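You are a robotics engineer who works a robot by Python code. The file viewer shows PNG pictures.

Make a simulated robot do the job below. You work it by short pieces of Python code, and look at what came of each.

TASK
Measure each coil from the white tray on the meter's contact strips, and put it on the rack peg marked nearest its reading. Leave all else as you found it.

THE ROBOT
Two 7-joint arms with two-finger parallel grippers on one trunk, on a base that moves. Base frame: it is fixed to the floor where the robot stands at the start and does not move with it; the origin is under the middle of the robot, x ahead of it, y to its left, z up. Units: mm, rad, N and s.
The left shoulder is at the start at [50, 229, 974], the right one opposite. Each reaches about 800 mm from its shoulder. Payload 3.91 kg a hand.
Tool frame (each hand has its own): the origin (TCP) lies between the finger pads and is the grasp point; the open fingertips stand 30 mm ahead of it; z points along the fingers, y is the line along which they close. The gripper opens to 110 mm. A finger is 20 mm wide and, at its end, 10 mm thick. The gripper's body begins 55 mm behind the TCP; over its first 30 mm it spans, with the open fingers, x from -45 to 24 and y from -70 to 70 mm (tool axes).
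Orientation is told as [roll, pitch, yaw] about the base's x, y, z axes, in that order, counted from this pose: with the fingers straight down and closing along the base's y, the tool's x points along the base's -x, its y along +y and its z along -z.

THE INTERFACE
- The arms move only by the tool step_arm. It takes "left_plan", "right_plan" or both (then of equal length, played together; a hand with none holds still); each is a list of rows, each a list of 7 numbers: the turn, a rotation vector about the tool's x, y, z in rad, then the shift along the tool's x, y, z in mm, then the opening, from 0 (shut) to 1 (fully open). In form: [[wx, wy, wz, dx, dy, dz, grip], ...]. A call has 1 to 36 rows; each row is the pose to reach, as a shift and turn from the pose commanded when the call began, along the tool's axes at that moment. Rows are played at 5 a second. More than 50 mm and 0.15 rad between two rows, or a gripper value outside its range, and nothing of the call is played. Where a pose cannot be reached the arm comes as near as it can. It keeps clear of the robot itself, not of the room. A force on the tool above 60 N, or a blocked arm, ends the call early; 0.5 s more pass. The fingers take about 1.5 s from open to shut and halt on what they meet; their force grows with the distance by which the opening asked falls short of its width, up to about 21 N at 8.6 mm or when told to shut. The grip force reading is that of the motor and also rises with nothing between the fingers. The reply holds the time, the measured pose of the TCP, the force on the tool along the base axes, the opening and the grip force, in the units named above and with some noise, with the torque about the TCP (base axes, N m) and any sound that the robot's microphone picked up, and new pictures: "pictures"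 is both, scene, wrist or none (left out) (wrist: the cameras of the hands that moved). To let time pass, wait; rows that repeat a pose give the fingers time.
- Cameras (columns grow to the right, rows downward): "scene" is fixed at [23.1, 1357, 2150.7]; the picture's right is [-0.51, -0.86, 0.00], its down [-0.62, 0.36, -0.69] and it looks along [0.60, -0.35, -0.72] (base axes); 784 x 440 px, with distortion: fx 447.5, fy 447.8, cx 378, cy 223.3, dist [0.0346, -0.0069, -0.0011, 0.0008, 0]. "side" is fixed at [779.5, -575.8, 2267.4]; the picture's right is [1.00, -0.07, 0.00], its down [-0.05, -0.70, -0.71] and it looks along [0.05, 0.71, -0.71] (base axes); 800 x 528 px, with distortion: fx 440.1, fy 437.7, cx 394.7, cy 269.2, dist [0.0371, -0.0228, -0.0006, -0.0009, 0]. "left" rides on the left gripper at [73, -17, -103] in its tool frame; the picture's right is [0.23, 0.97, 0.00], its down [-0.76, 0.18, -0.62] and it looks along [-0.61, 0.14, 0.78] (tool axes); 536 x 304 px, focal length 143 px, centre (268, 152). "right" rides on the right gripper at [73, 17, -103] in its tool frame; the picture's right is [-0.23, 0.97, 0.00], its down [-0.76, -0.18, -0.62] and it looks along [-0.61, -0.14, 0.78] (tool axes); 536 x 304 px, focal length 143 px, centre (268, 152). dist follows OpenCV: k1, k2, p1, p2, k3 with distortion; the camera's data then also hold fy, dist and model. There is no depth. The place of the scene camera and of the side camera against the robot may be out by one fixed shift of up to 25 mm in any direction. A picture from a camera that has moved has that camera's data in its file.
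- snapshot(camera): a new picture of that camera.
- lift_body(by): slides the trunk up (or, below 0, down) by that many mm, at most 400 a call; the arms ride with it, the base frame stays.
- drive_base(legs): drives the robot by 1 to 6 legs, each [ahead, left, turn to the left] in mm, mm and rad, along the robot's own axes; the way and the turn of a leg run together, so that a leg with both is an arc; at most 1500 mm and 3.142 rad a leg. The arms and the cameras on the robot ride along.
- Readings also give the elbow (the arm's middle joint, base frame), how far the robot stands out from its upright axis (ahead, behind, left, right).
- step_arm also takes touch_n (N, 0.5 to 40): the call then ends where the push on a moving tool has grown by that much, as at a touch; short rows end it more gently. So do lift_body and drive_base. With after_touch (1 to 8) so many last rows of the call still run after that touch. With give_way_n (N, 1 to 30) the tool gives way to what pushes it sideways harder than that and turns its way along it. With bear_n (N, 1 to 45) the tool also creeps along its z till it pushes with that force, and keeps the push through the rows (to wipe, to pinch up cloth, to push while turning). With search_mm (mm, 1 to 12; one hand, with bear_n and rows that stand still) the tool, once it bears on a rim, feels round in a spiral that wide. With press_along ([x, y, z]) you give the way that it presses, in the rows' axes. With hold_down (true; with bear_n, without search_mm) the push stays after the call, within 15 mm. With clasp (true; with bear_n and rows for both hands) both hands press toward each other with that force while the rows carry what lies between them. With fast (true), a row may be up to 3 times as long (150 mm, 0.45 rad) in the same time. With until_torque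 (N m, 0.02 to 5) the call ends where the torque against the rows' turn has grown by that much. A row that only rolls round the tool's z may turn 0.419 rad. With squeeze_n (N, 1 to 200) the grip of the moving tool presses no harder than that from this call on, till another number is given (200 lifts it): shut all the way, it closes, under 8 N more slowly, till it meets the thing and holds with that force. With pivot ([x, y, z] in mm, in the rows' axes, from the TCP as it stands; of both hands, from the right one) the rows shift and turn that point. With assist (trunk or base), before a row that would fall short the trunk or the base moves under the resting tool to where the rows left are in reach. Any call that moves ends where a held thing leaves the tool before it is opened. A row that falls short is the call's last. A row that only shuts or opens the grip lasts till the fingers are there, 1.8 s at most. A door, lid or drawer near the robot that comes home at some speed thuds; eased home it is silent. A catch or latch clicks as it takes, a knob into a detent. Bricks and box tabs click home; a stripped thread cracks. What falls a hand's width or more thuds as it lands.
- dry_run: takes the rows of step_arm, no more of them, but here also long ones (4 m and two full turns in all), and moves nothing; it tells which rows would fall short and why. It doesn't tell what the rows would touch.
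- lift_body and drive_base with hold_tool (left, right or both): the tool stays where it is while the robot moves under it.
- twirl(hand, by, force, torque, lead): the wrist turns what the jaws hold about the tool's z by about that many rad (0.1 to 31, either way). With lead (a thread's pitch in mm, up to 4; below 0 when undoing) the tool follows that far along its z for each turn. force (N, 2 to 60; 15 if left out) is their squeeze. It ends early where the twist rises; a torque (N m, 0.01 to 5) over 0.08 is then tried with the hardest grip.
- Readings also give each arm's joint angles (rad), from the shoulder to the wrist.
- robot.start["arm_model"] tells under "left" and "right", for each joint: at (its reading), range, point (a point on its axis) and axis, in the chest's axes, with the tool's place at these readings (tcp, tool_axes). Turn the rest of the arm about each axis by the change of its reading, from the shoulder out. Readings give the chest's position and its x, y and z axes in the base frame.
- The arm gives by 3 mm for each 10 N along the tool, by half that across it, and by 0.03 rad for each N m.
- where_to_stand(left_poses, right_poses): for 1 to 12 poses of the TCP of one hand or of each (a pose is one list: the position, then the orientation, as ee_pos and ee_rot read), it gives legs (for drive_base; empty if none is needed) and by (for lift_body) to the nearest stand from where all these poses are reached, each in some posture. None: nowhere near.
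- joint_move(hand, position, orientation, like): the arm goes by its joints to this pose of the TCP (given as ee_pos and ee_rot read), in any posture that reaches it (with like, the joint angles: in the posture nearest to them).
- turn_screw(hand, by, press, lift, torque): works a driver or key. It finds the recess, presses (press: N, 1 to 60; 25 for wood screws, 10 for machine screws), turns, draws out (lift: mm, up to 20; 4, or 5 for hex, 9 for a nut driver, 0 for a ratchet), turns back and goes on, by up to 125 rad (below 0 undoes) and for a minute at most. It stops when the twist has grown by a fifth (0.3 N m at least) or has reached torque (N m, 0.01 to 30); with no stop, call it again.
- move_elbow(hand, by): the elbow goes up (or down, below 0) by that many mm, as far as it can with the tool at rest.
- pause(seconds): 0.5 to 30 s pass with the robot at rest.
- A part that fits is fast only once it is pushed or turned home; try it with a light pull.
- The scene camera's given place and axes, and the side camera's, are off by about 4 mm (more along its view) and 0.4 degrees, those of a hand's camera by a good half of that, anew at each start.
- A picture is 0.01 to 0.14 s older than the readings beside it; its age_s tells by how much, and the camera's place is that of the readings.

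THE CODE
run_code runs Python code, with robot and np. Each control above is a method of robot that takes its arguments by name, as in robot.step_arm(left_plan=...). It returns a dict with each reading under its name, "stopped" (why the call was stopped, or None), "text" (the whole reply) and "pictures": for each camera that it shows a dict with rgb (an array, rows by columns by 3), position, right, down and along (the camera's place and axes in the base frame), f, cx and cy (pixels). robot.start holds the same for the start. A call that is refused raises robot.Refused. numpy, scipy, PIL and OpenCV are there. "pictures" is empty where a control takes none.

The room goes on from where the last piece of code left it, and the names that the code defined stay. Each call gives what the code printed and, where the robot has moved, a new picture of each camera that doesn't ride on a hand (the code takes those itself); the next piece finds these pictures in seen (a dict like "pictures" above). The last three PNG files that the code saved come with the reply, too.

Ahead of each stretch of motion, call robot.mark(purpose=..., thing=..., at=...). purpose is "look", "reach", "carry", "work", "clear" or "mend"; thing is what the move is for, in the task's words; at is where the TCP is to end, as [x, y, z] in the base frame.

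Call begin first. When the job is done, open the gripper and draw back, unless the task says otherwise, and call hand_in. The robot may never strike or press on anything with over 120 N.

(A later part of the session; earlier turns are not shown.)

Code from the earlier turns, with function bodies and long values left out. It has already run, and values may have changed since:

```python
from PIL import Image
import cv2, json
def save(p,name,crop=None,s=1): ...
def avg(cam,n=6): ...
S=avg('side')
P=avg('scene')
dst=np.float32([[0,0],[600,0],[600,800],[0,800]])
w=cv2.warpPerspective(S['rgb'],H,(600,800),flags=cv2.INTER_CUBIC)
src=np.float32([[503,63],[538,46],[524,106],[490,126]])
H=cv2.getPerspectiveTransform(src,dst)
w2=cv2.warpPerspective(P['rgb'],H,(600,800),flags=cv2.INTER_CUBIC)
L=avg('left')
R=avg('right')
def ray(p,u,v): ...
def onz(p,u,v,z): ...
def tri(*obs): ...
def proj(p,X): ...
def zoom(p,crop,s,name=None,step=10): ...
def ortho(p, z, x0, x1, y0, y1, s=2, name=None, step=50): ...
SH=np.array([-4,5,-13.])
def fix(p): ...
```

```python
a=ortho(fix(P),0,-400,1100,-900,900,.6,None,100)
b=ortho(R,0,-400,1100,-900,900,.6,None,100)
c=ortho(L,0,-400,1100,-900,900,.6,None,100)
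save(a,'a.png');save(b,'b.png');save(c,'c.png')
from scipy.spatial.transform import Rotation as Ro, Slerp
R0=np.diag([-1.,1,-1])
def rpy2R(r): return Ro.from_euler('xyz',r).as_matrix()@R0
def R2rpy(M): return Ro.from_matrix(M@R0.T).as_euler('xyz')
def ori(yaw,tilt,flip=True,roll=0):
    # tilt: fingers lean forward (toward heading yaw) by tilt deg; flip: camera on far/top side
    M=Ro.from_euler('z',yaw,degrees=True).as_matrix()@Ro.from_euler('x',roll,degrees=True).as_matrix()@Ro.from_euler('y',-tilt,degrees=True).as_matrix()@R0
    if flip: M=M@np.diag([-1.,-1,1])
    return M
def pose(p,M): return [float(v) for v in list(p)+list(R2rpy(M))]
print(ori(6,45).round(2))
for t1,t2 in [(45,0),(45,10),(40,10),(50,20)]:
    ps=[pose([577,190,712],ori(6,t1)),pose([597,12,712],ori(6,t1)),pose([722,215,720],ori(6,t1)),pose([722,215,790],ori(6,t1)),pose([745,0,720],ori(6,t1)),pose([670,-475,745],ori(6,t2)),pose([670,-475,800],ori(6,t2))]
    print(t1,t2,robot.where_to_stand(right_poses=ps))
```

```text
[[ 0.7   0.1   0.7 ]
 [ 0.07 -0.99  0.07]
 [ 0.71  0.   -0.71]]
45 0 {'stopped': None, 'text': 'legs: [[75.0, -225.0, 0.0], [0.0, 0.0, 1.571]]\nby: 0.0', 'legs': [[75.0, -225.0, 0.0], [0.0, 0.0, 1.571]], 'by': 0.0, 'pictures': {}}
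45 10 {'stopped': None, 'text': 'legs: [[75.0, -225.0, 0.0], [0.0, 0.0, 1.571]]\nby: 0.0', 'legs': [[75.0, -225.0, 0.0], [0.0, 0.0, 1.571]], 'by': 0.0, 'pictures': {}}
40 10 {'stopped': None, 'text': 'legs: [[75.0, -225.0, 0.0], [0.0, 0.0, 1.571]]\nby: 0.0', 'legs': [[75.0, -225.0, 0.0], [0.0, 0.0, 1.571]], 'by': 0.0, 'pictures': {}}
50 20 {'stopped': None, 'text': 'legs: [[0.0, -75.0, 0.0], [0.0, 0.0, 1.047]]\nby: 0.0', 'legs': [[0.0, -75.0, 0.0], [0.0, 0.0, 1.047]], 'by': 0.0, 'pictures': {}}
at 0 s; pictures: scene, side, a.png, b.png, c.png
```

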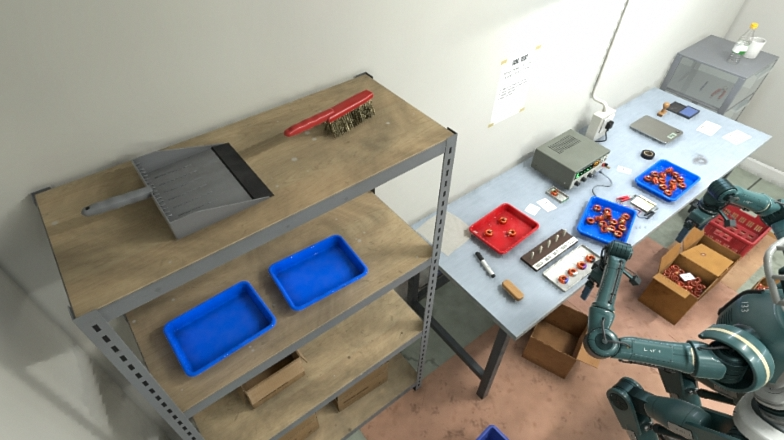

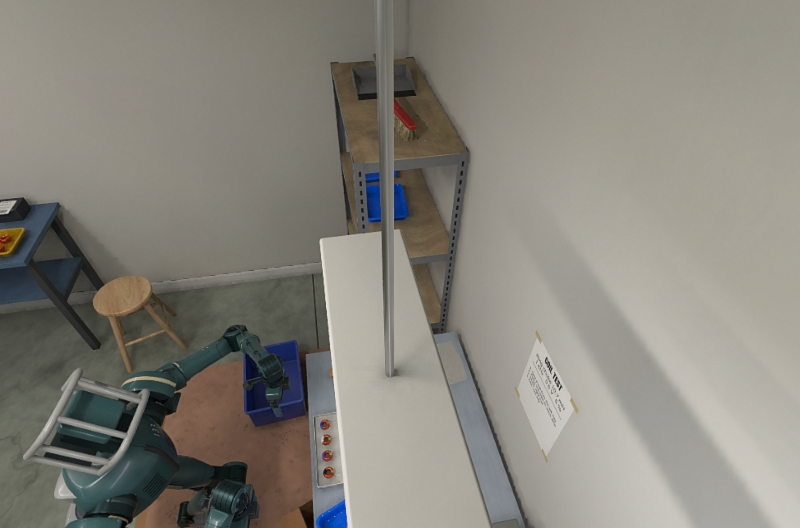

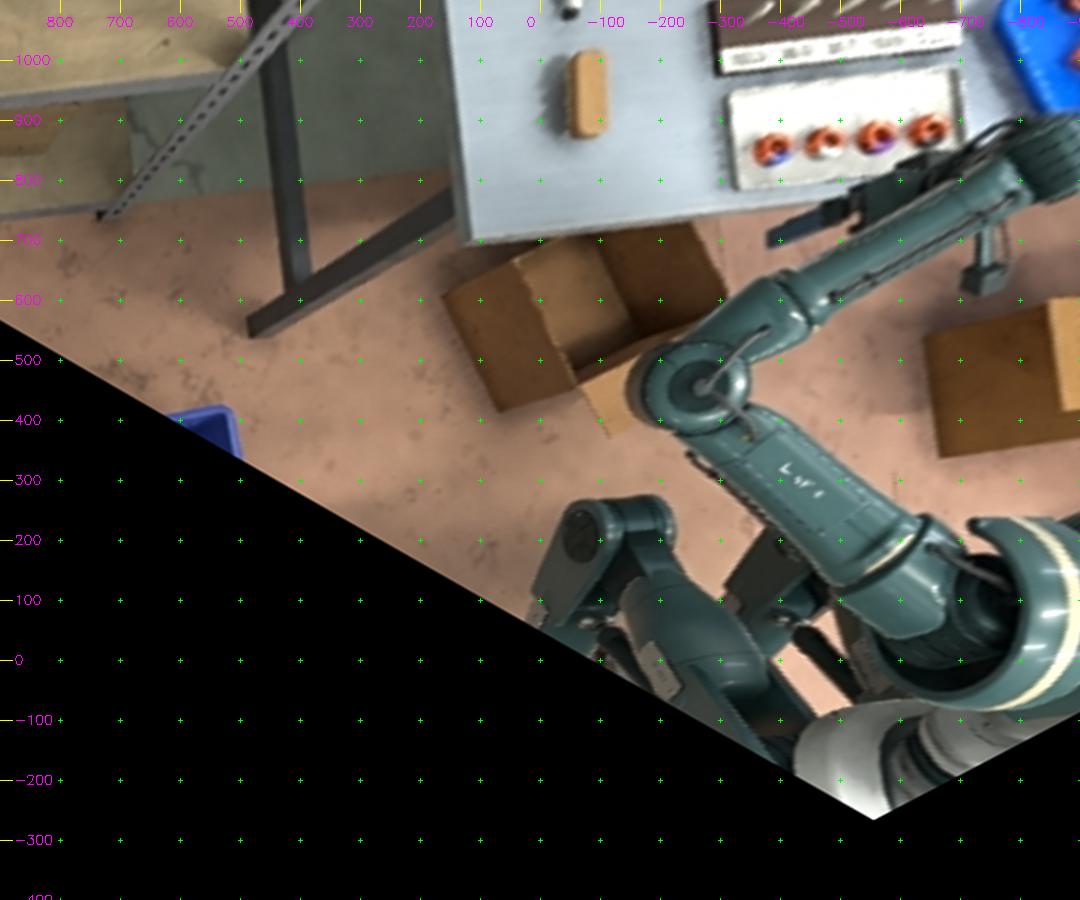

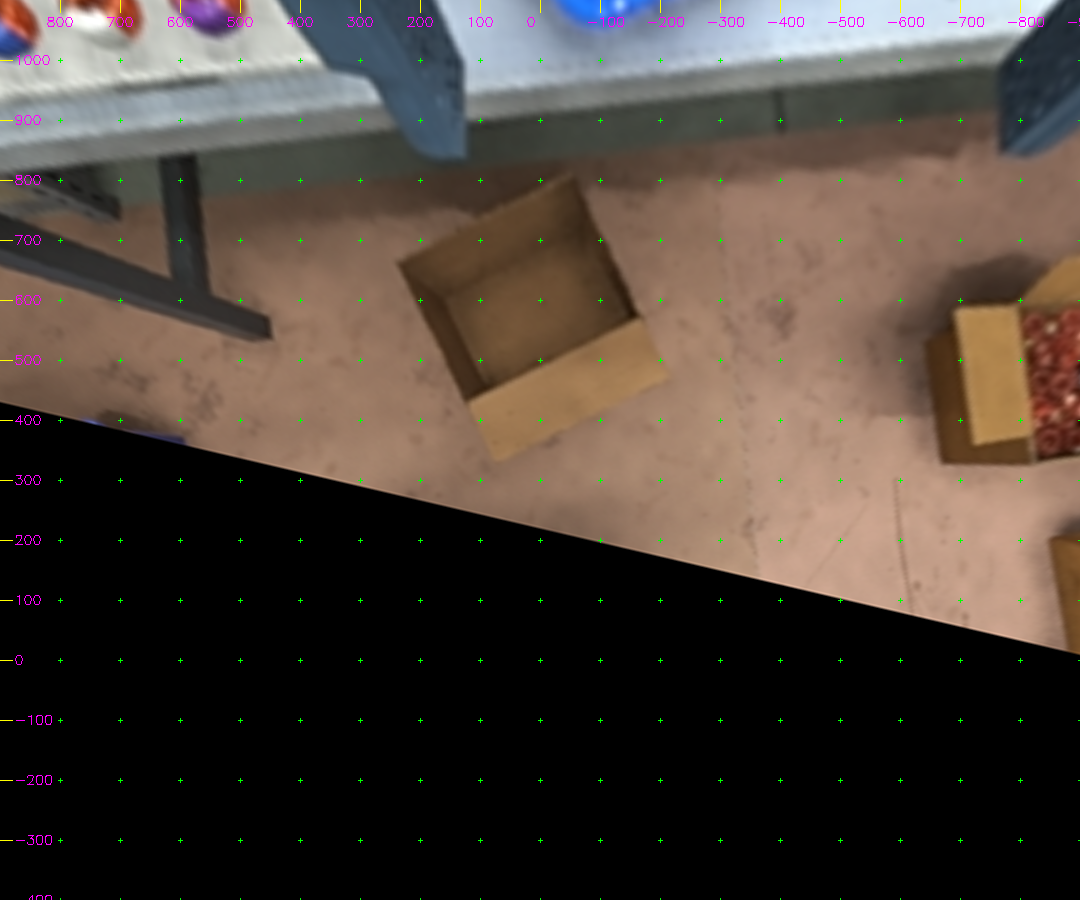

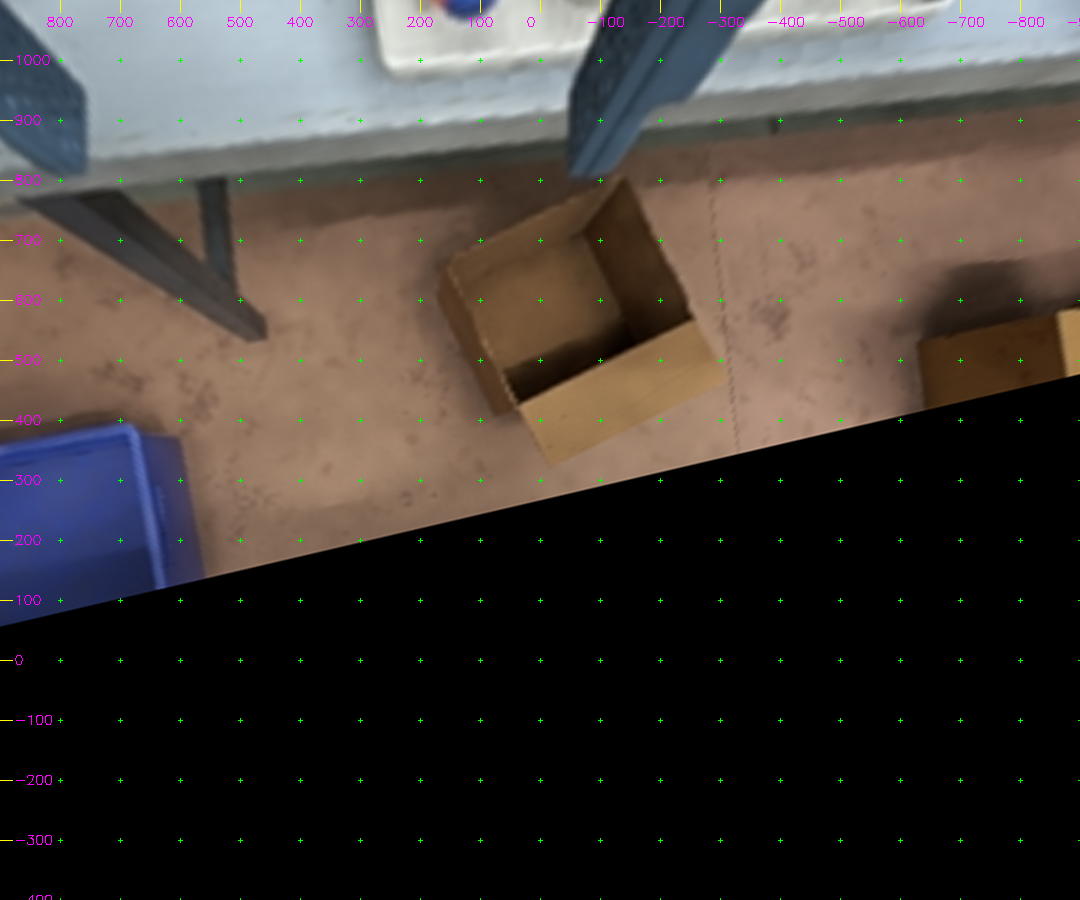

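```python
st=robot.start
def rows_for(p0,M0,wps):
    out=[]
    for p,M,g in wps:
        w=Ro.from_matrix(M0.T@M).as_rotvec(); d=M0.T@(np.asarray(p,float)-p0)
        out.append([float(v) for v in (*w,*d,g)])
    return out
def test(dx,dy,h,t1,t2,flip=True):
    Z=Ro.from_euler('z',-h).as_matrix()
    T=lambda p,M:(Z@(np.array(p,float)-[dx,dy,0]),Z@M,0.5)
    p0=np.array(st['left_ee_pos']);M0=rpy2R(st['left_ee_rot'])
    res=[]
    for sg in (1,-1):
        w=[T([580,-30,860],ori(6,t1/3,False)@Ro.from_euler('z',sg*1.05).as_matrix()),T([575,80,830],ori(6,t1*2/3,False)@Ro.from_euler('z',sg*2.1).as_matrix()),
           T([555,190,790],ori(6,t1)),T([555,190,725],ori(6,t1)),T([555,190,810],ori(6,t1)),T([660,-475,820],ori(6,t2)),T([660,-475,760],ori(6,t2)),T([660,-475,820],ori(6,t2)),T([700,215,810],ori(6,t1)),T([700,215,740],ori(6,t1)),T([700,215,810],ori(6,t1)),T([575,10,790],ori(6,t1)),T([575,10,725],ori(6,t1))]
        r=robot.dry_run(left_plan=rows_for(p0,M0,w))
        print((dx,dy,h,t1,t2,sg),r['text'])
    return r
r=test(170,-390,0,40,0); print(r.keys())
r=test(150,-370,-0.15,40,0)
r=test(150,-370,-0.15,25,-15)
r=test(150,-370,-0.15,0,0)
print(tri((P,622,392),(S,237,470)))
zoom(S,(130,420,330,528),6,'a.png');zoom(P,(570,330,784,440),6,'b.png')
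```

```text
(170, -390, 0, 40, 0, 1) left hand would fall short: row 3, 4, 5, 9, 10, 11 (row 3: joint 7 at its end (1 is at the shoulder); short by 4.0 mm and 0.035 rad; another posture of the arm reaches the last pose; with assist the robot looks for a place from which the rows are in reach)
(170, -390, 0, 40, 0, -1) left hand would fall short: row 4, 5, 9, 10, 11 (row 4: joint 7 at its end (1 is at the shoulder); short by 42.0 mm and 0.017 rad; another posture of the arm reaches the last pose; with assist the robot looks for a place from which the rows are in reach)
dict_keys(['stopped', 'text', 'left hand would fall short', 'pictures'])
(150, -370, -0.15, 40, 0, 1) left hand would fall short: row 5, 9, 10, 11 (row 5: joint 7 at its end (1 is at the shoulder); short by 40.0 mm and 0.0 rad; another posture of the arm reaches the last pose; with assist the robot looks for a place from which the rows are in reach)
(150, -370, -0.15, 40, 0, -1) left hand would fall short: row 5, 9, 10, 11 (row 5: joint 7 at its end (1 is at the shoulder); short by 44.0 mm and 0.0 rad; another posture of the arm reaches the last pose; with assist the robot looks for a place from which the rows are in reach)
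(150, -370, -0.15, 25, -15, 1) left hand would fall short: row 3, 4, 5, 9, 10, 11 (row 3: joint 7 at its end (1 is at the shoulder); short by 3.0 mm and 0.035 rad; another posture of the arm reaches the last pose; with assist the robot looks for a place from which the rows are in reach)
(150, -370, -0.15, 25, -15, -1) left hand would fall short: row 4, 5, 9, 10, 11 (row 4: joint 7 at its end (1 is at the shoulder); short by 55.0 mm and 0.017 rad; another posture of the arm reaches the last pose; with assist the robot looks for a place from which the rows are in reach)
(150, -370, -0.15, 0, 0, 1) left hand would fall short: row 3, 4, 5, 9, 10, 11, 12 (row 3: joint 7 at its end (1 is at the shoulder); short by 6.0 mm and 0.052 rad; another posture of the arm reaches the last pose; with assist the robot looks for a place from which the rows are in reach)
(150, -370, -0.15, 0, 0, -1) left hand would fall short: row 3, 4, 5, 9, 10, 11, 12 (row 3: joint 7 at its end (1 is at the shoulder); short by 3.0 mm and 0.052 rad; another posture of the arm reaches the last pose; with assist the robot looks for a place from which the rows are in reach)
(array([193.7, 161.3, 425.1]), [3.5, 3.5])
at 0 s; pictures: scene, side, a.png, b.png
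```

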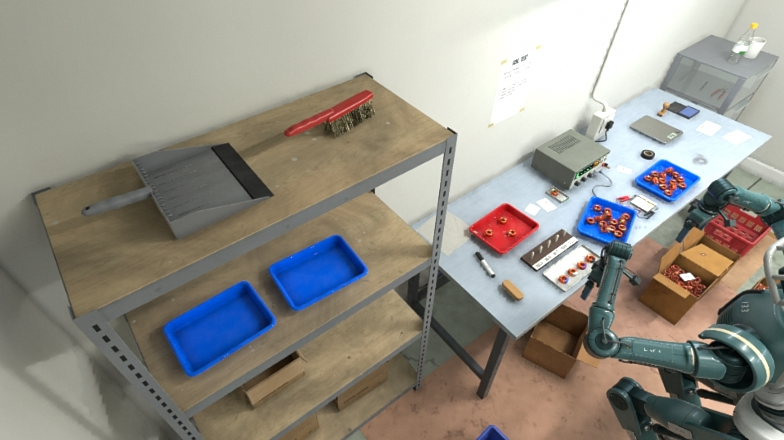

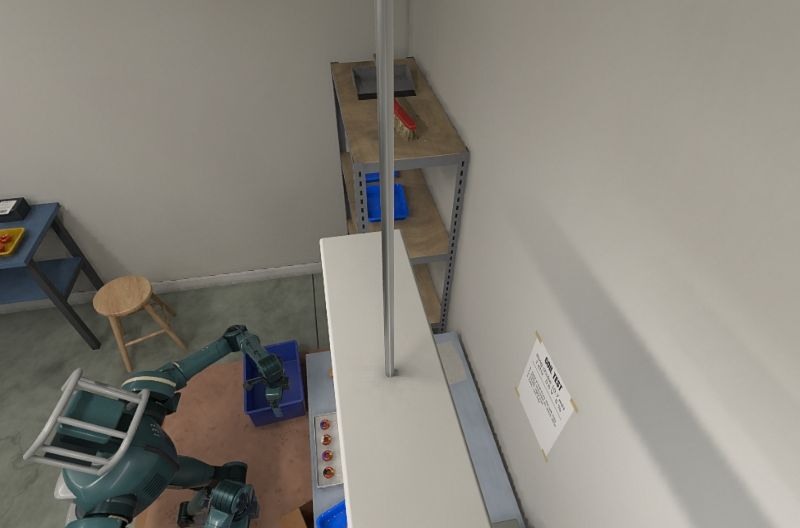

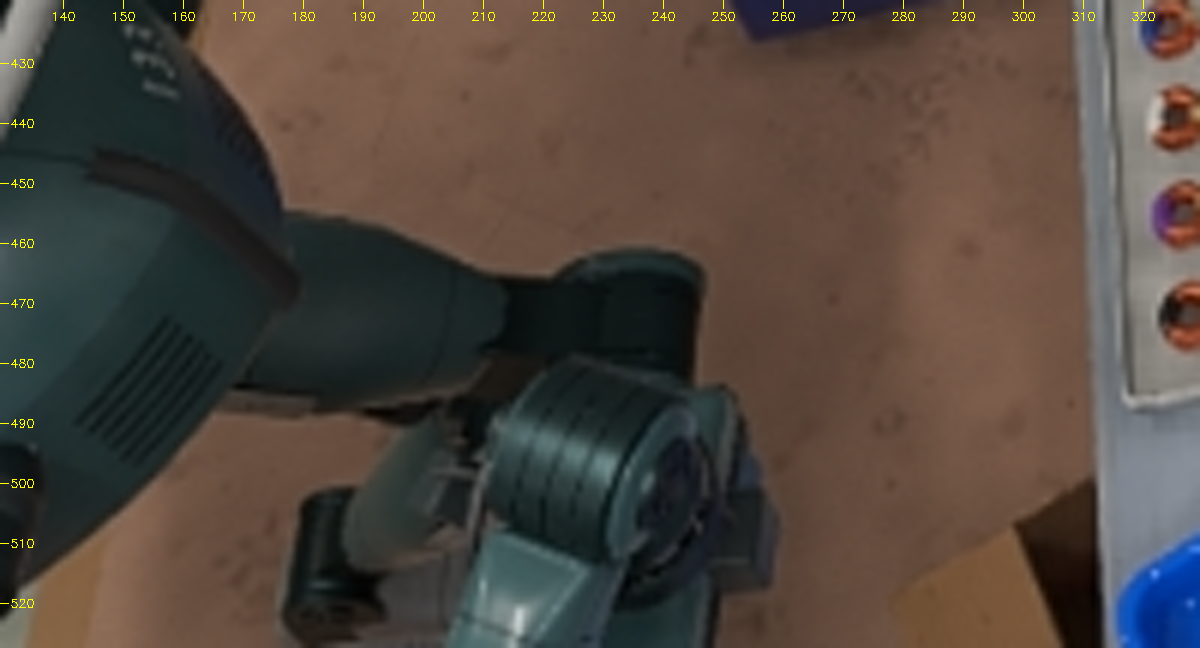

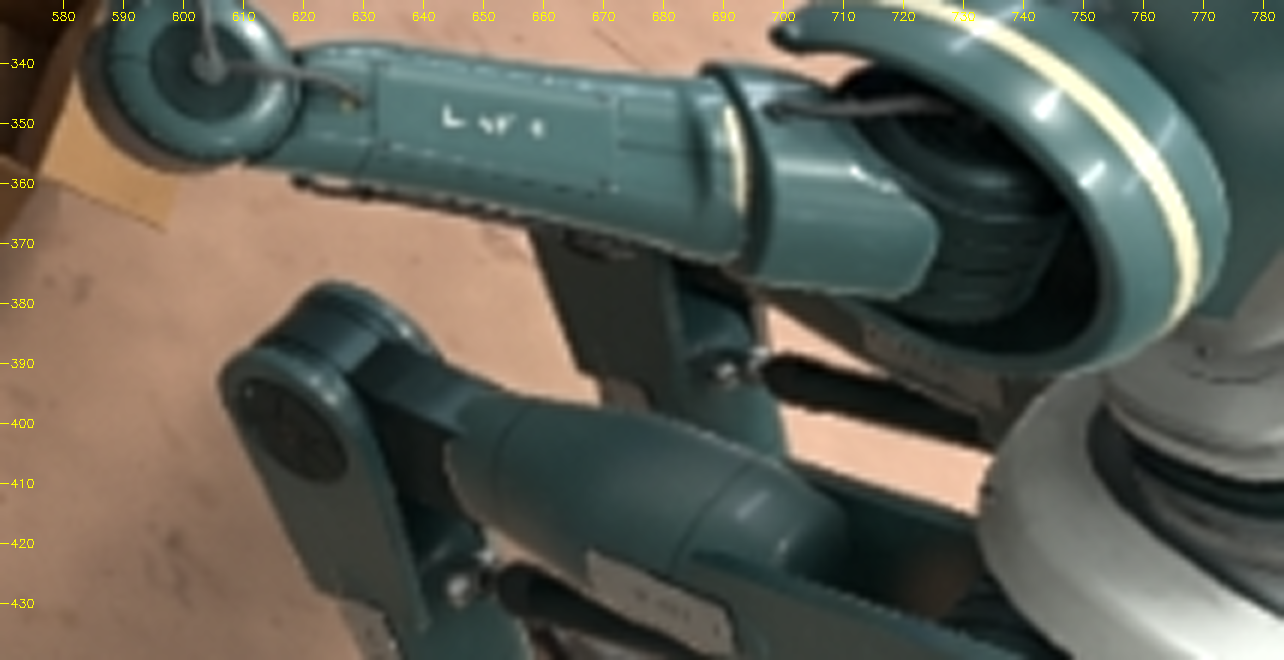

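```python
from scipy.optimize import least_squares
AM=robot.start['arm_model']
def fk(h,q):
    m=AM[h];Rm=np.eye(3);t=np.zeros(3);pts=[]
    for i in range(7):
        a=np.array(m['axis'][i]);a/=np.linalg.norm(a);p=np.array(m['point'][i])
        pts.append(Rm@p+t)
        Ri=Ro.from_rotvec(a*(q[i]-m['at'][i])).as_matrix()
        t=t+Rm@(p-Ri@p);Rm=Rm@Ri
    return Rm@np.array(m['tcp'])+t,Rm@np.array(m['tool_axes']).T,np.array(pts)
def ik(h,p,M,q0,base=(0,0,0,975),ez=None):
    Z=Ro.from_euler('z',-base[2]).as_matrix();o=np.array([base[0],base[1],base[3]])
    pc=Z@(np.array(p,float)-o);Mc=Z@M
    lo,hi=np.array(AM[h]['range']).T
    q0=np.clip(q0,lo+1e-3,hi-1e-3)
    def f(q):
        a,B,pts=fk(h,q)
        return np.r_[a-pc,200*Ro.from_matrix(Mc.T@B).as_rotvec(),1.0*(q-q0),(0.05*(pts[3][2]+base[3]-ez) if ez else 0)]
    s=least_squares(f,q0,bounds=(lo,hi))
    return s.x,np.linalg.norm(s.fun[:6]),(Z.T@fk(h,s.x)[2][3]+o)
np.set_printoptions(suppress=True,precision=3,linewidth=160)
for flip,q0 in [(False,st['left_joint angles']),(True,[1.33,.83,-.98,1.87,-1.6,2.0,0.98])]:
  for base in [(170,-390,0,975),(170,-390,0,1075)]:
    print(flip,base)
    q=np.array(q0)
    for nm,p,t in [('coil4',(580,10,725),30),('coil1',(560,190,725),30),('meas',(670,-475,750),0),('measup',(670,-475,820),0),('meas-15',(670,-475,750),-15),('peg1up',(705,215,810),30),('peg1',(705,215,735),30),('peg1v',(722,215,735),0),('peg5',(730,0,735),30)]:
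        q,e,el=ik('left',p,ori(6,t,flip),q,base)
        print(' ',nm,q.round(2),round(e,1),el.round(0))
```

```text
False (170, -390, 0, 975)
  coil4 [ 1.    1.58 -1.32  2.16  0.98 -0.94  0.9 ] 0.0 [237. 149. 970.]
  coil1 [ 1.06  1.76 -1.43  1.72  1.57 -0.68  0.09] 0.0 [187. 147. 997.]
  meas [ 1.52 -0.1  -1.62  1.04  1.55 -1.51  1.24] 0.0 [ 526. -212.  959.]
  measup [ 1.63 -0.1  -1.55  1.04  1.62 -1.62  1.24] 0.0 [ 526. -212.  995.]
  meas-15 [ 1.48 -0.22 -1.54  0.68  1.69 -1.67  1.01] 0.0 [ 517. -247.  947.]
  peg1up [ 1.46  1.31 -1.43  1.14  1.57 -1.08 -0.08] 0.0 [319. 133. 967.]
  peg1 [ 1.31  1.28 -1.47  1.1   1.63 -0.88 -0.1 ] 0.0 [323. 131. 950.]
  peg1v [ 1.47  0.71 -1.56  0.13  1.61 -1.44 -0.47] 13.0 [468.  25. 950.]
  peg5 [ 1.31  1.14 -1.46  1.63  1.12 -1.03  0.7 ] 0.0 [363. 112. 938.]
False (170, -390, 0, 1075)
  coil4 [ 0.76  1.44 -1.35  2.01  0.68 -0.76  1.07] 0.0 [ 265.  144. 1034.]
  coil1 [ 0.75  1.61 -1.4   1.57  1.53 -0.4   0.13] 0.0 [ 228.  149. 1071.]
  meas [ 1.31 -0.14 -1.63  0.91  1.38 -1.4   1.18] 0.0 [ 513. -224.  995.]
  measup [ 1.42 -0.11 -1.57  1.01  1.44 -1.51  1.23] 0.0 [ 523. -214. 1030.]
  meas-15 [ 1.28 -0.32 -1.52  0.45  1.53 -1.55  0.87] 0.0 [ 497. -276.  994.]
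  peg1up [ 1.16  1.26 -1.34  1.07  1.6  -0.85 -0.12] 0.0 [ 326.  128. 1034.]
  peg1 [ 1.02  1.16 -1.34  0.93  1.68 -0.7  -0.22] 0.0 [ 343.  115. 1004.]
  peg1v [ 1.26  0.69 -1.45  0.13  1.61 -1.24 -0.47] 24.8 [ 461.   20. 1001.]
  peg5 [ 0.99  1.04 -1.31  1.49  0.95 -0.88  0.72] 0.0 [367.  97. 984.]
True (170, -390, 0, 975)
  coil4 [ 1.    1.58 -1.32  2.16 -2.16  0.94  0.9 ] 0.0 [237. 149. 970.]
  coil1 [ 1.06  1.76 -1.43  1.72 -1.57  0.68  0.09] 0.0 [187. 147. 997.]
  meas [ 1.52 -0.1  -1.62  1.04 -1.59  1.51  1.24] 0.0 [ 526. -212.  959.]
  measup [ 1.63 -0.1  -1.55  1.04 -1.53  1.62  1.24] 0.0 [ 526. -212.  995.]
  meas-15 [ 1.48 -0.22 -1.54  0.68 -1.45  1.67  1.01] 0.0 [ 517. -247.  947.]
  peg1up [ 1.46  1.31 -1.43  1.14 -1.57  1.08 -0.08] 0.0 [319. 133. 967.]
  peg1 [ 1.31  1.28 -1.47  1.1  -1.52  0.88 -0.1 ] 0.0 [323. 131. 950.]
  peg1v [ 1.47  0.71 -1.54  0.13 -1.55  1.44 -0.47] 13.0 [468.  25. 950.]
  peg5 [ 1.29  1.14 -1.44  1.63 -2.03  1.03  0.7 ] 0.0 [363. 112. 937.]
True (170, -390, 0, 1075)
  coil4 [ 0.76  1.44 -1.35  2.01 -2.46  0.76  1.07] 0.0 [ 265.  144. 1034.]
  coil1 [ 0.75  1.61 -1.4   1.57 -1.62  0.4   0.13] 0.0 [ 228.  149. 1071.]
  meas [ 1.31 -0.14 -1.63  0.91 -1.77  1.4   1.18] 0.0 [ 513. -224.  995.]
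  measup [ 1.42 -0.11 -1.56  1.02 -1.71  1.51  1.23] 0.0 [ 523. -214. 1030.]
  meas-15 [ 1.28 -0.32 -1.52  0.45 -1.62  1.55  0.87] 0.0 [ 497. -276.  994.]
  peg1up [ 1.16  1.26 -1.34  1.07 -1.54  0.85 -0.12] 0.0 [ 326.  128. 1034.]
  peg1 [ 1.02  1.16 -1.34  0.93 -1.46  0.7  -0.22] 0.0 [ 343.  115. 1004.]
  peg1v [ 1.26  0.69 -1.46  0.13 -1.52  1.24 -0.47] 24.8 [ 461.   20. 1001.]
  peg5 [ 0.99  1.04 -1.31  1.49 -2.19  0.88  0.72] 0.0 [368.  97. 985.]
at 0 s; pictures: none, as the robot has not moved
```

```python
robot.mark(purpose='reach',thing='coils in the white tray',at=[610,-138,869])
st=robot.drive_base(legs=[[177,-370,0]])
print(st['text'])
L1=avg('left');R1=avg('right')
save(L1,'a.png',s=2.5);save(R1,'b.png',s=2.5)
ortho(R1,705,560,860,-600,-300,3.5,'c.png',20);
```

```text
clock: 7.6
left_ee_pos: [595.3, -90.5, 869.0]
left_ee_rot: [-0.001, 0.0, 0.009]
left_contact_force: [-0.1, 0.2, -0.8]
left_torque: [-0.02, 0.02, -0.02]
left_finger_gap: 109.9
left_gripper_force: 0.0
left_joint angles: [1.33, 0.834, -0.979, 1.871, 1.531, -2.011, 0.979]
left_elbow: [424.9, 122.1, 933.5]
right_ee_pos: [573.0, -505.8, 953.7]
right_ee_rot: [0.001, 0.0, 0.008]
right_contact_force: [0.3, -0.1, -0.3]
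right_torque: [0.03, 0.01, -0.02]
right_finger_gap: 109.9
right_gripper_force: 0.0
right_joint angles: [1.695, 0.735, -1.166, 1.841, -1.333, 2.011, -1.963]
right_elbow: [455.3, -749.6, 1012.4]
trunk travel left (down, up): [-194.0, 309.0]
robot x, y, heading: [162.8, -326.5, 0.006]
stands out: [482.0, 295.0, 520.0, 493.0]
chest position: [161.2, -328.3, 975.3]
chest axes: [[1.0, 0.0091, 0.0], [-0.0091, 1.0, 0.0], [0.0, 0.0, 1.0]]
stops so far: 1
stopped in leg 1: the robot was blocked (the scanner: something stands in the base's way); the commanded pose is now the measured one
at 8 s; pictures: scene, side, a.png, b.png, c.png
```

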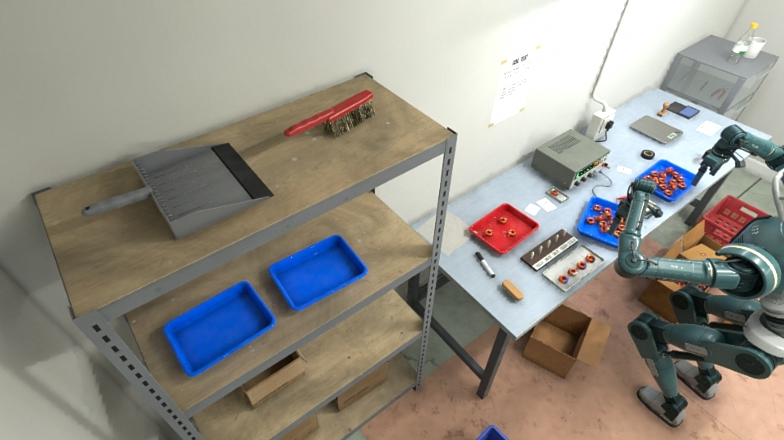

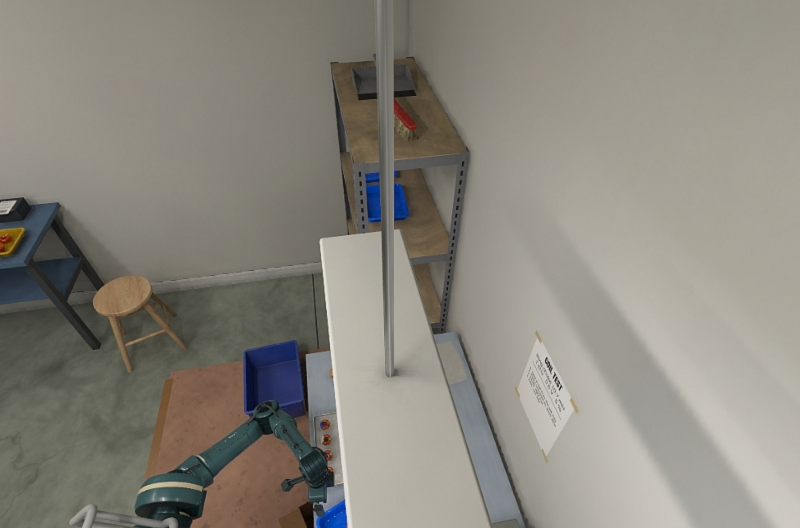

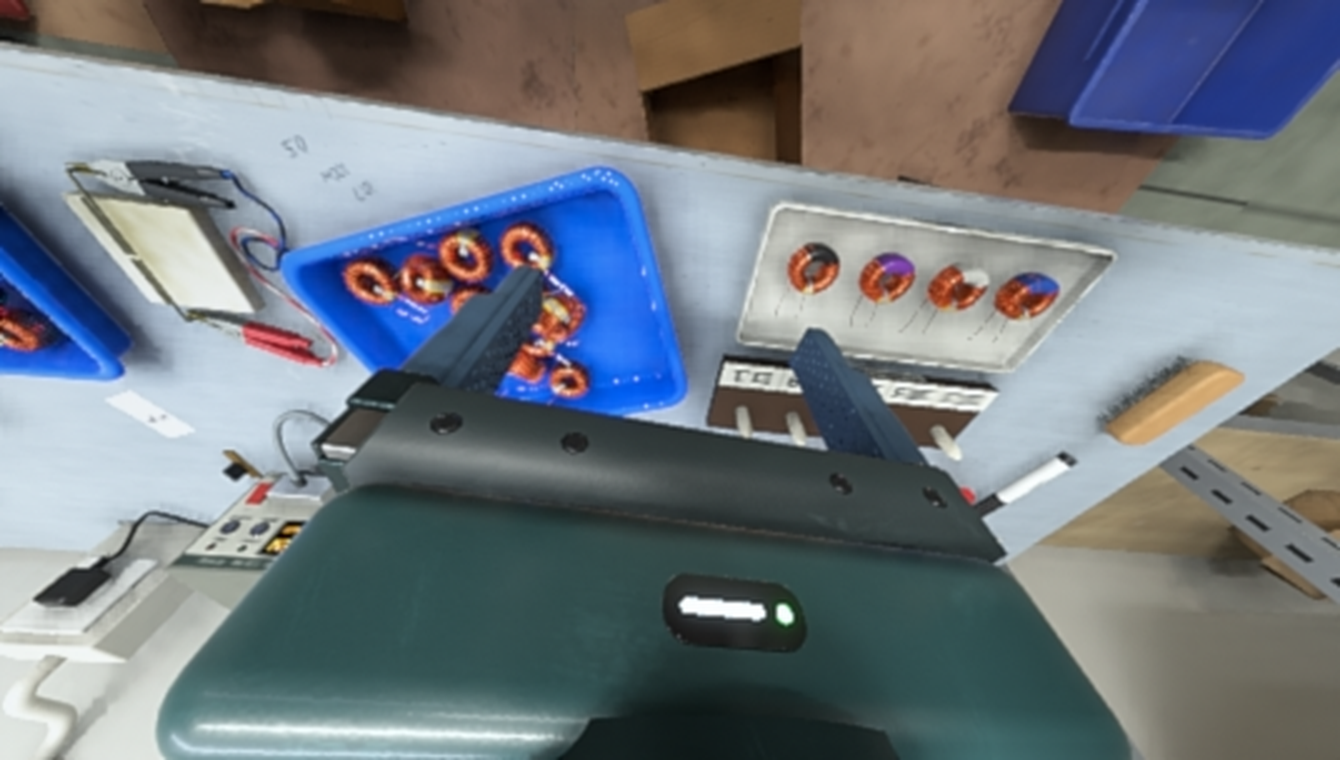

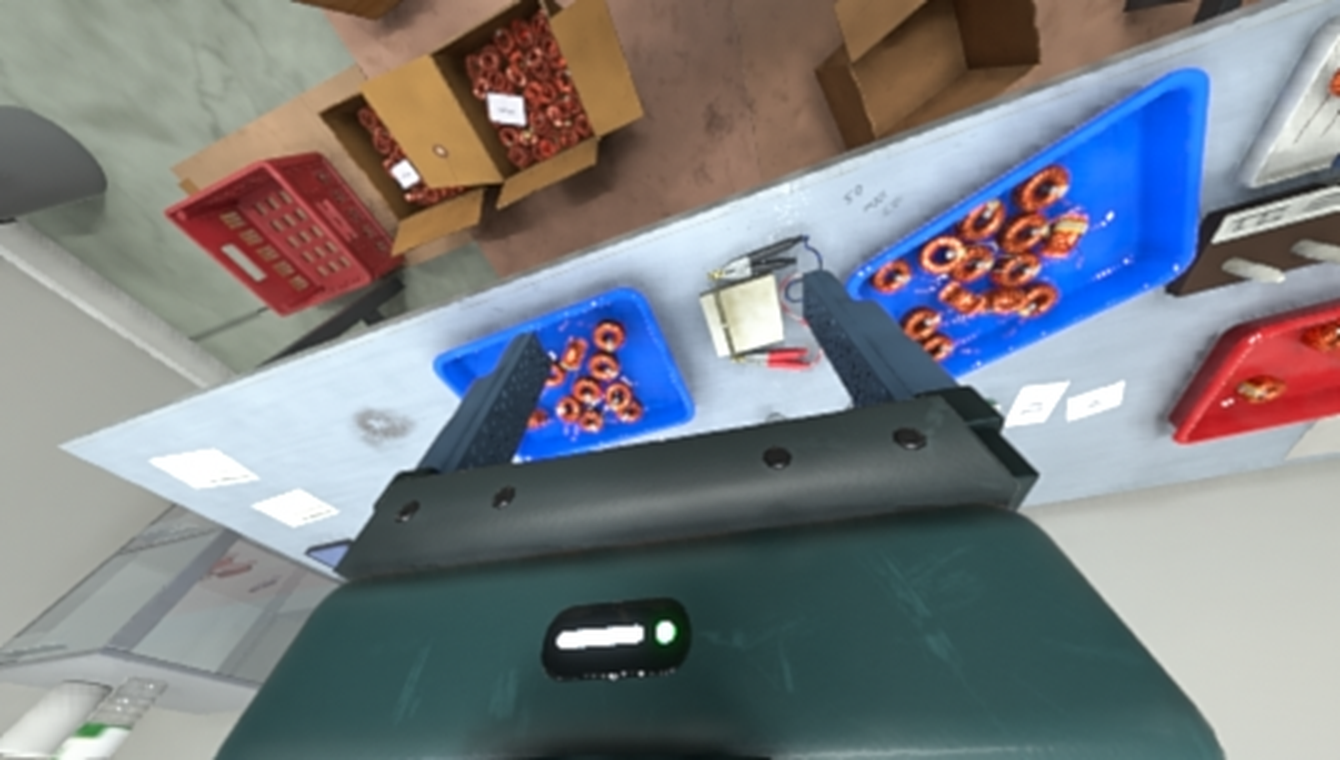

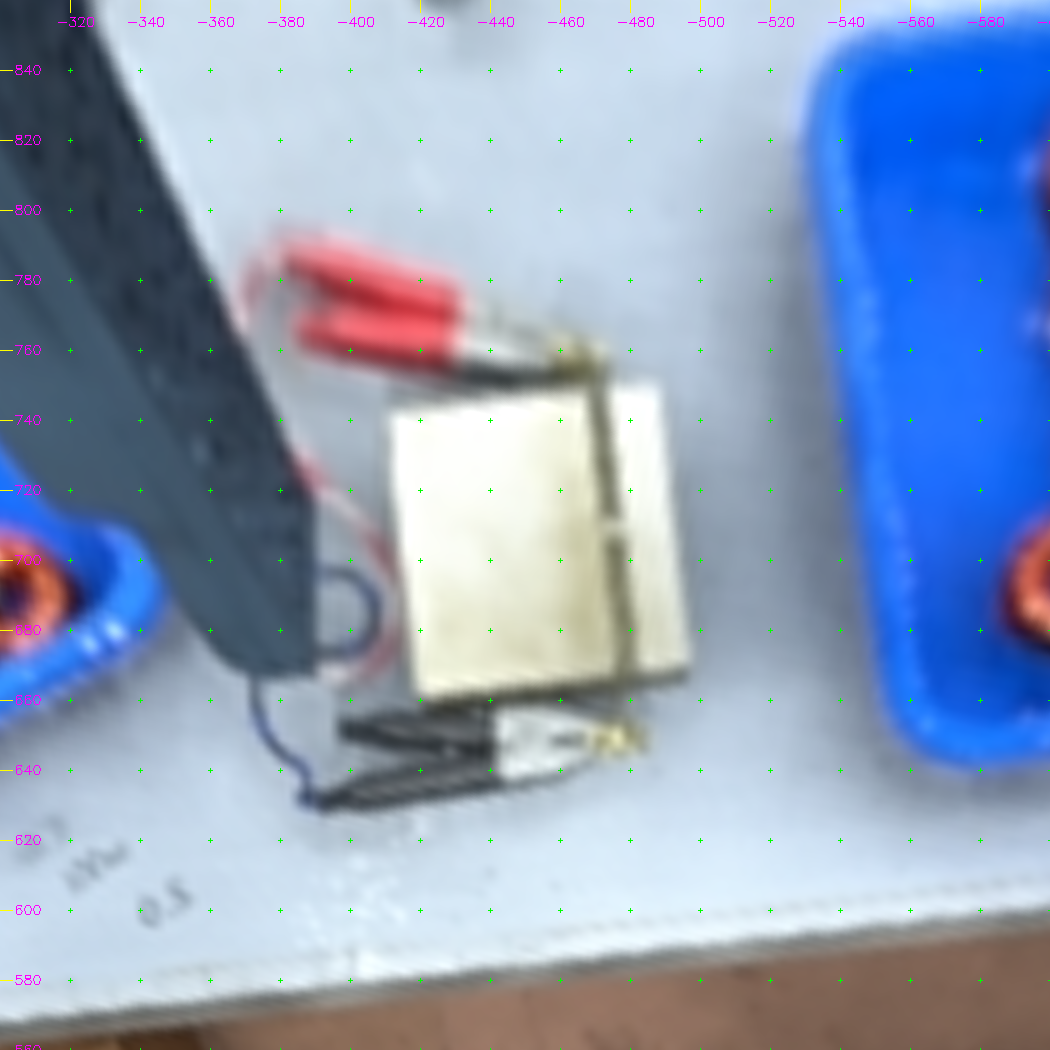

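```python
zoom(L1,(15,55,145,155),10,'a.png');zoom(L1,(285,70,455,195),8,'b.png');zoom(R1,(270,88,340,156),14,'c.png');
```

```text
at 8 s; pictures: a.png, b.png, c.png
```

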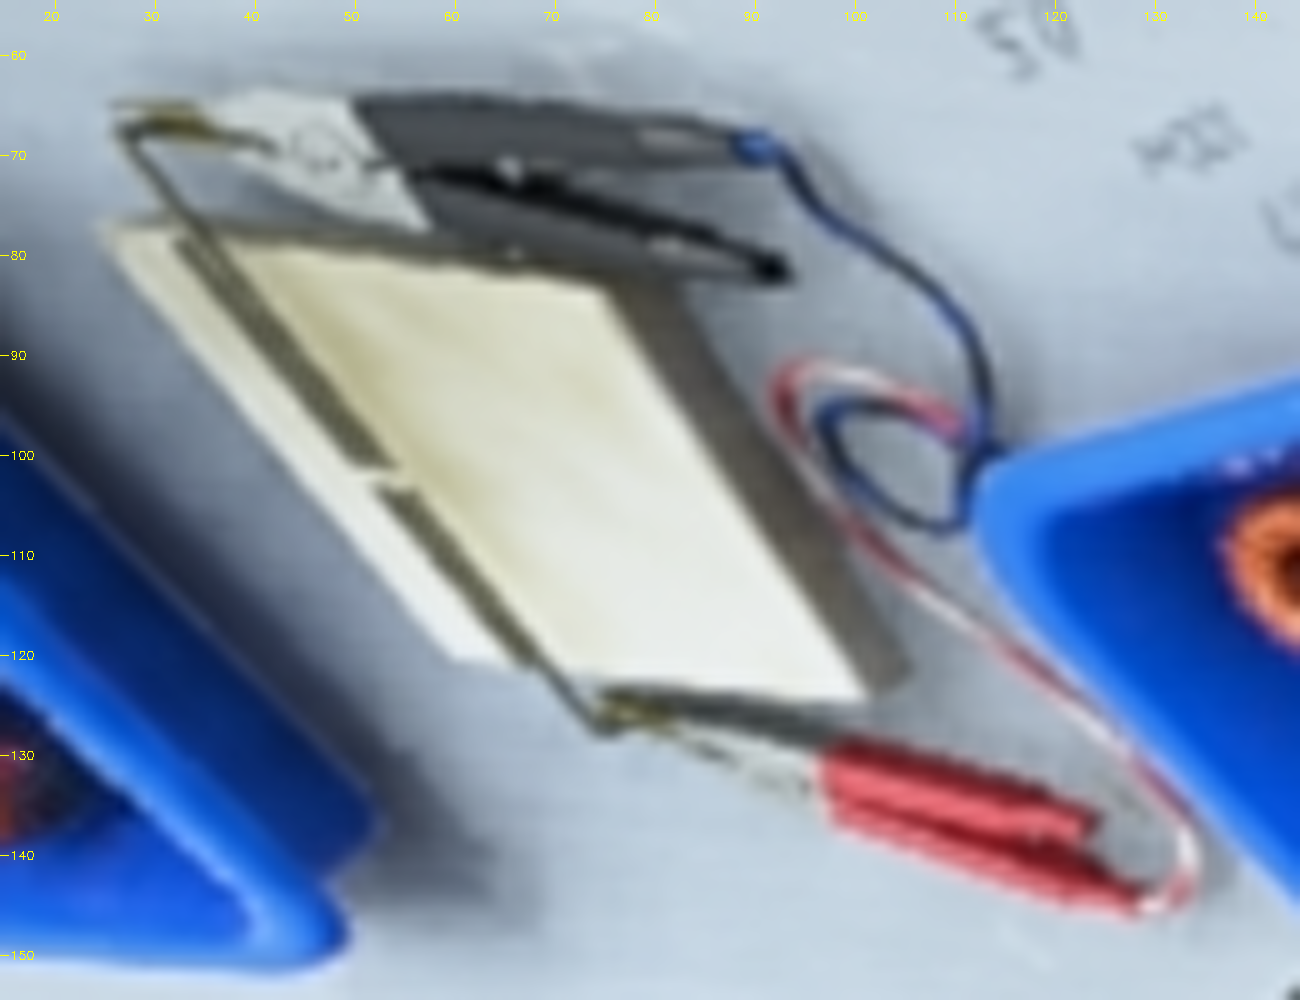

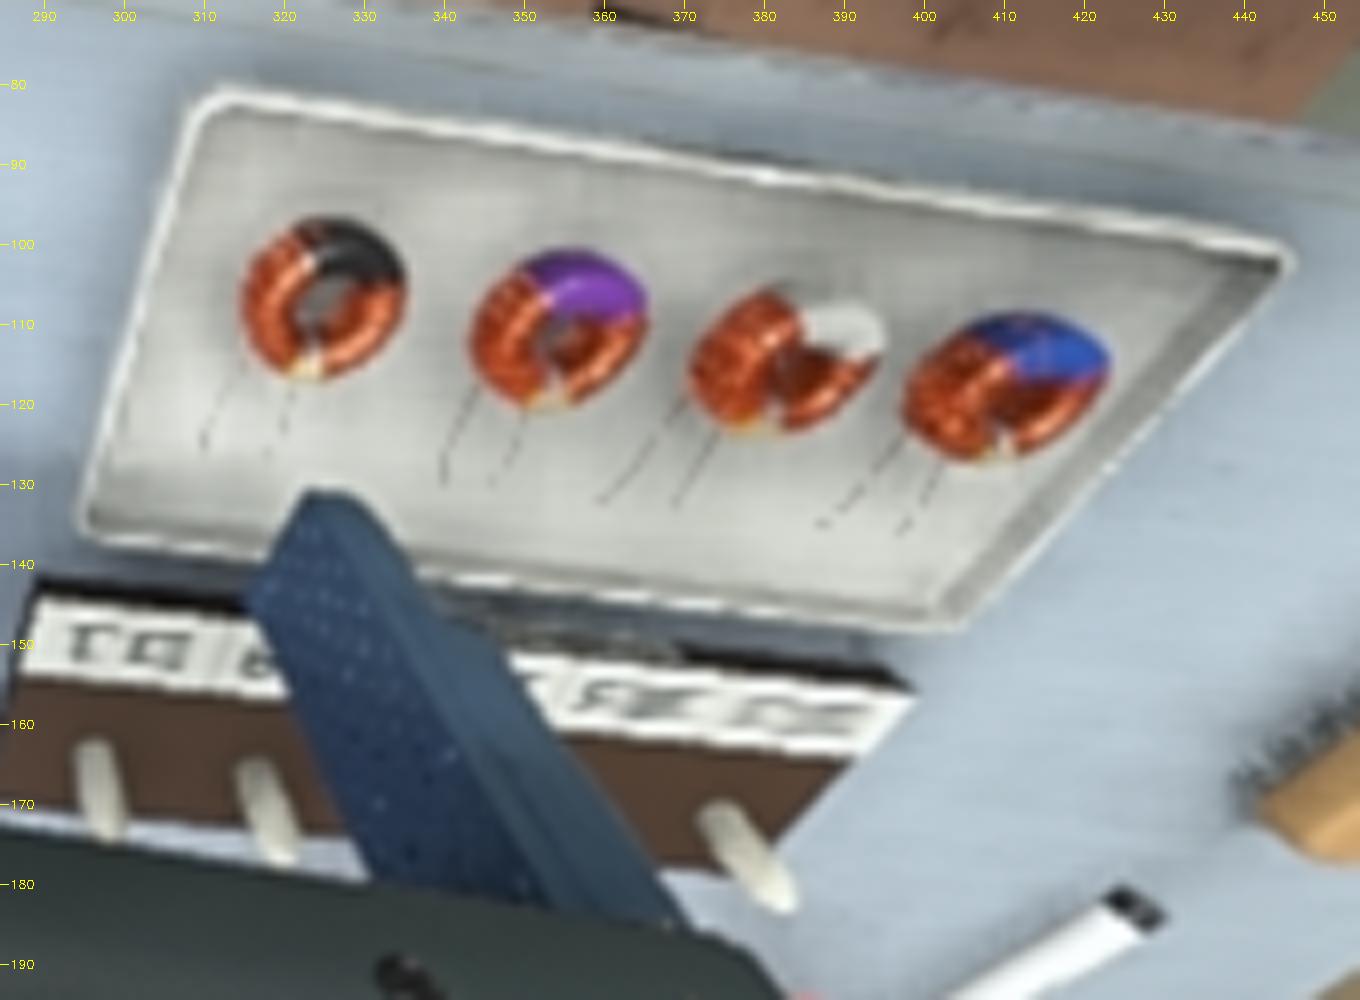

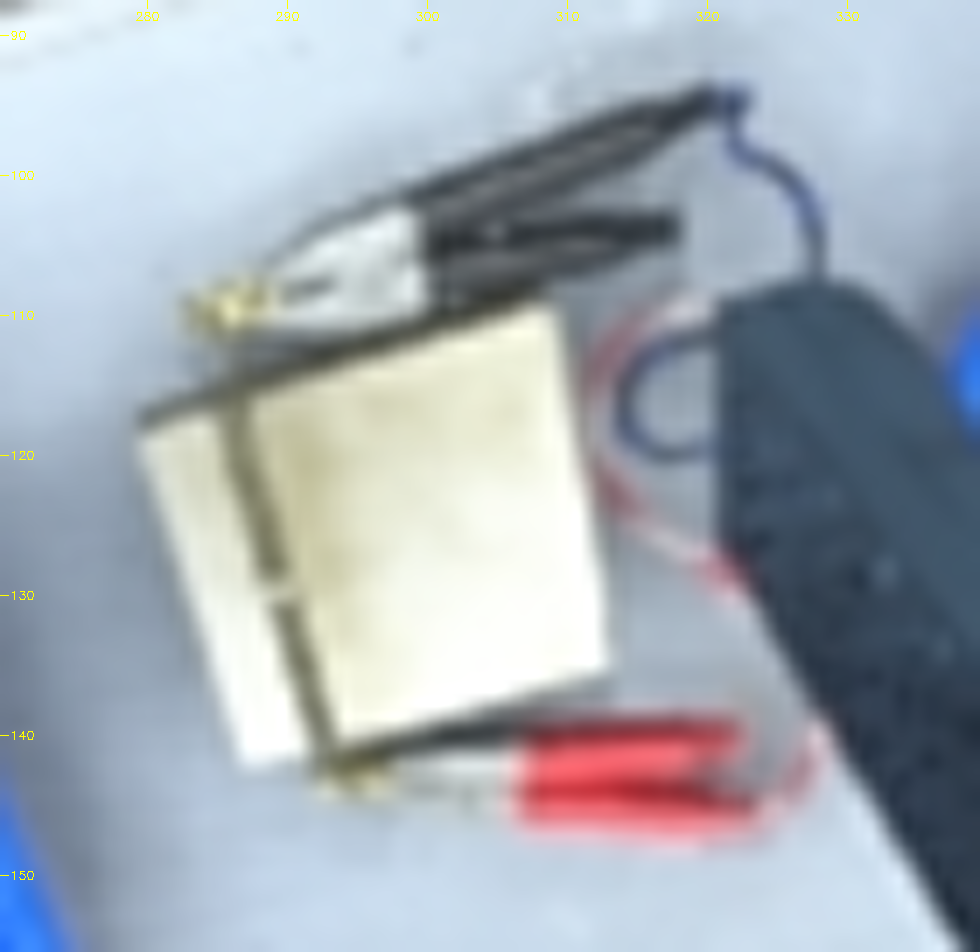

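```python
for nm,l,r in [('nr',(24.2,77),(279,118.3)),('nl',(74.8,83.2),(309,109)),('fl',(101.3,124.5),(313,135)),('fr',(59.8,120.3),(286.8,142.5)),('gap',(53,102.2),(289.4,129.5)),('bl',(89.7,69),(322,94.7)),('0.5',(117.5,58),(341.5,77))]:
    print(nm,tri((L1,*l),(R1,*r)))
print('black',tri((L1,325,106.8),(L,156.3,141)))
print('purple',tri((L1,354.3,110.7),(R,374,127.3)))
print('white',tri((L1,382.8,114.3),(R,398,120.7),(L,211,147)),tri((L1,382.8,114.3),(L,211,147)))
print('blue',tri((L1,410.3,117.8),(R,424,114),(L,236.5,149)),tri((L1,410.3,117.8),(L,236.5,149)))
print('leads',tri((L1,386.5,135.5),(R,412.5,128)),tri((L1,396.7,136.3),(R,421.5,127)),tri((L1,359,132.5),(R,386.8,135)),tri((L1,368.5,133),(R,393.8,134.3)))
print('peg1 top',tri((L1,382,182),(R,425.5,162.5)),tri((L1,382,182),(fix(P),510+184/8-.5,170+660/8-.5)))
print('rack corner',tri((L1,399.5,156),(R,433,138)))
ortho(L1,699,520,800,-50,280,4,'a.png',20);
ortho(L1,708,520,800,-50,280,4,'b.png',20);
ortho(L1,707,620,800,-520,-360,6,'c.png',20);
```

```text
nr (array([ 669.3, -497.8,  703.3]), [0.3, 0.3])
nl (array([ 660.1, -419.1,  704.4]), [0.5, 0.5])
fl (array([ 740. , -411.5,  704.8]), [1.0, 1.0])
fr (array([ 749. , -488.4,  705.3]), [1.2, 1.2])
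gap (array([ 707. , -475.3,  706.3]), [0.6, 0.6])
bl (array([ 631.4, -386.4,  701.3]), [1.4, 1.4])
0.5 (array([ 604.4, -341.1,  694.2]), [0.5, 0.5])
black (array([591.6,  16.7, 710.5]), [1.9, 1.9])
purple (array([585.5,  69.9, 715.7]), [1.5, 1.5])
white (array([581.6, 132.4, 708.8]), [2.0, 2.5, 1.0]) (array([580.2, 133.4, 709.8]), [0.5, 0.5])
blue (array([574.8, 189.9, 709.3]), [1.7, 2.7, 1.8]) (array([573.2, 190.7, 709.8]), [0.9, 0.9])
leads (array([622.5, 184.2, 701.5]), [0.7, 0.7]) (array([614.7, 194.3, 713.4]), [0.3, 0.3]) (array([629.5, 118.9, 703.4]), [0.7, 0.7]) (array([620. , 126.2, 717.4]), [1.0, 1.0])
peg1 top (array([712.9, 210.8, 754.4]), [0.2, 0.2]) (array([720.7, 225. , 744.6]), [0.8, 0.8])
rack corner (array([654.4, 231.9, 721.4]), [0.6, 0.6])
at 8 s; pictures: a.png, b.png, c.png
```

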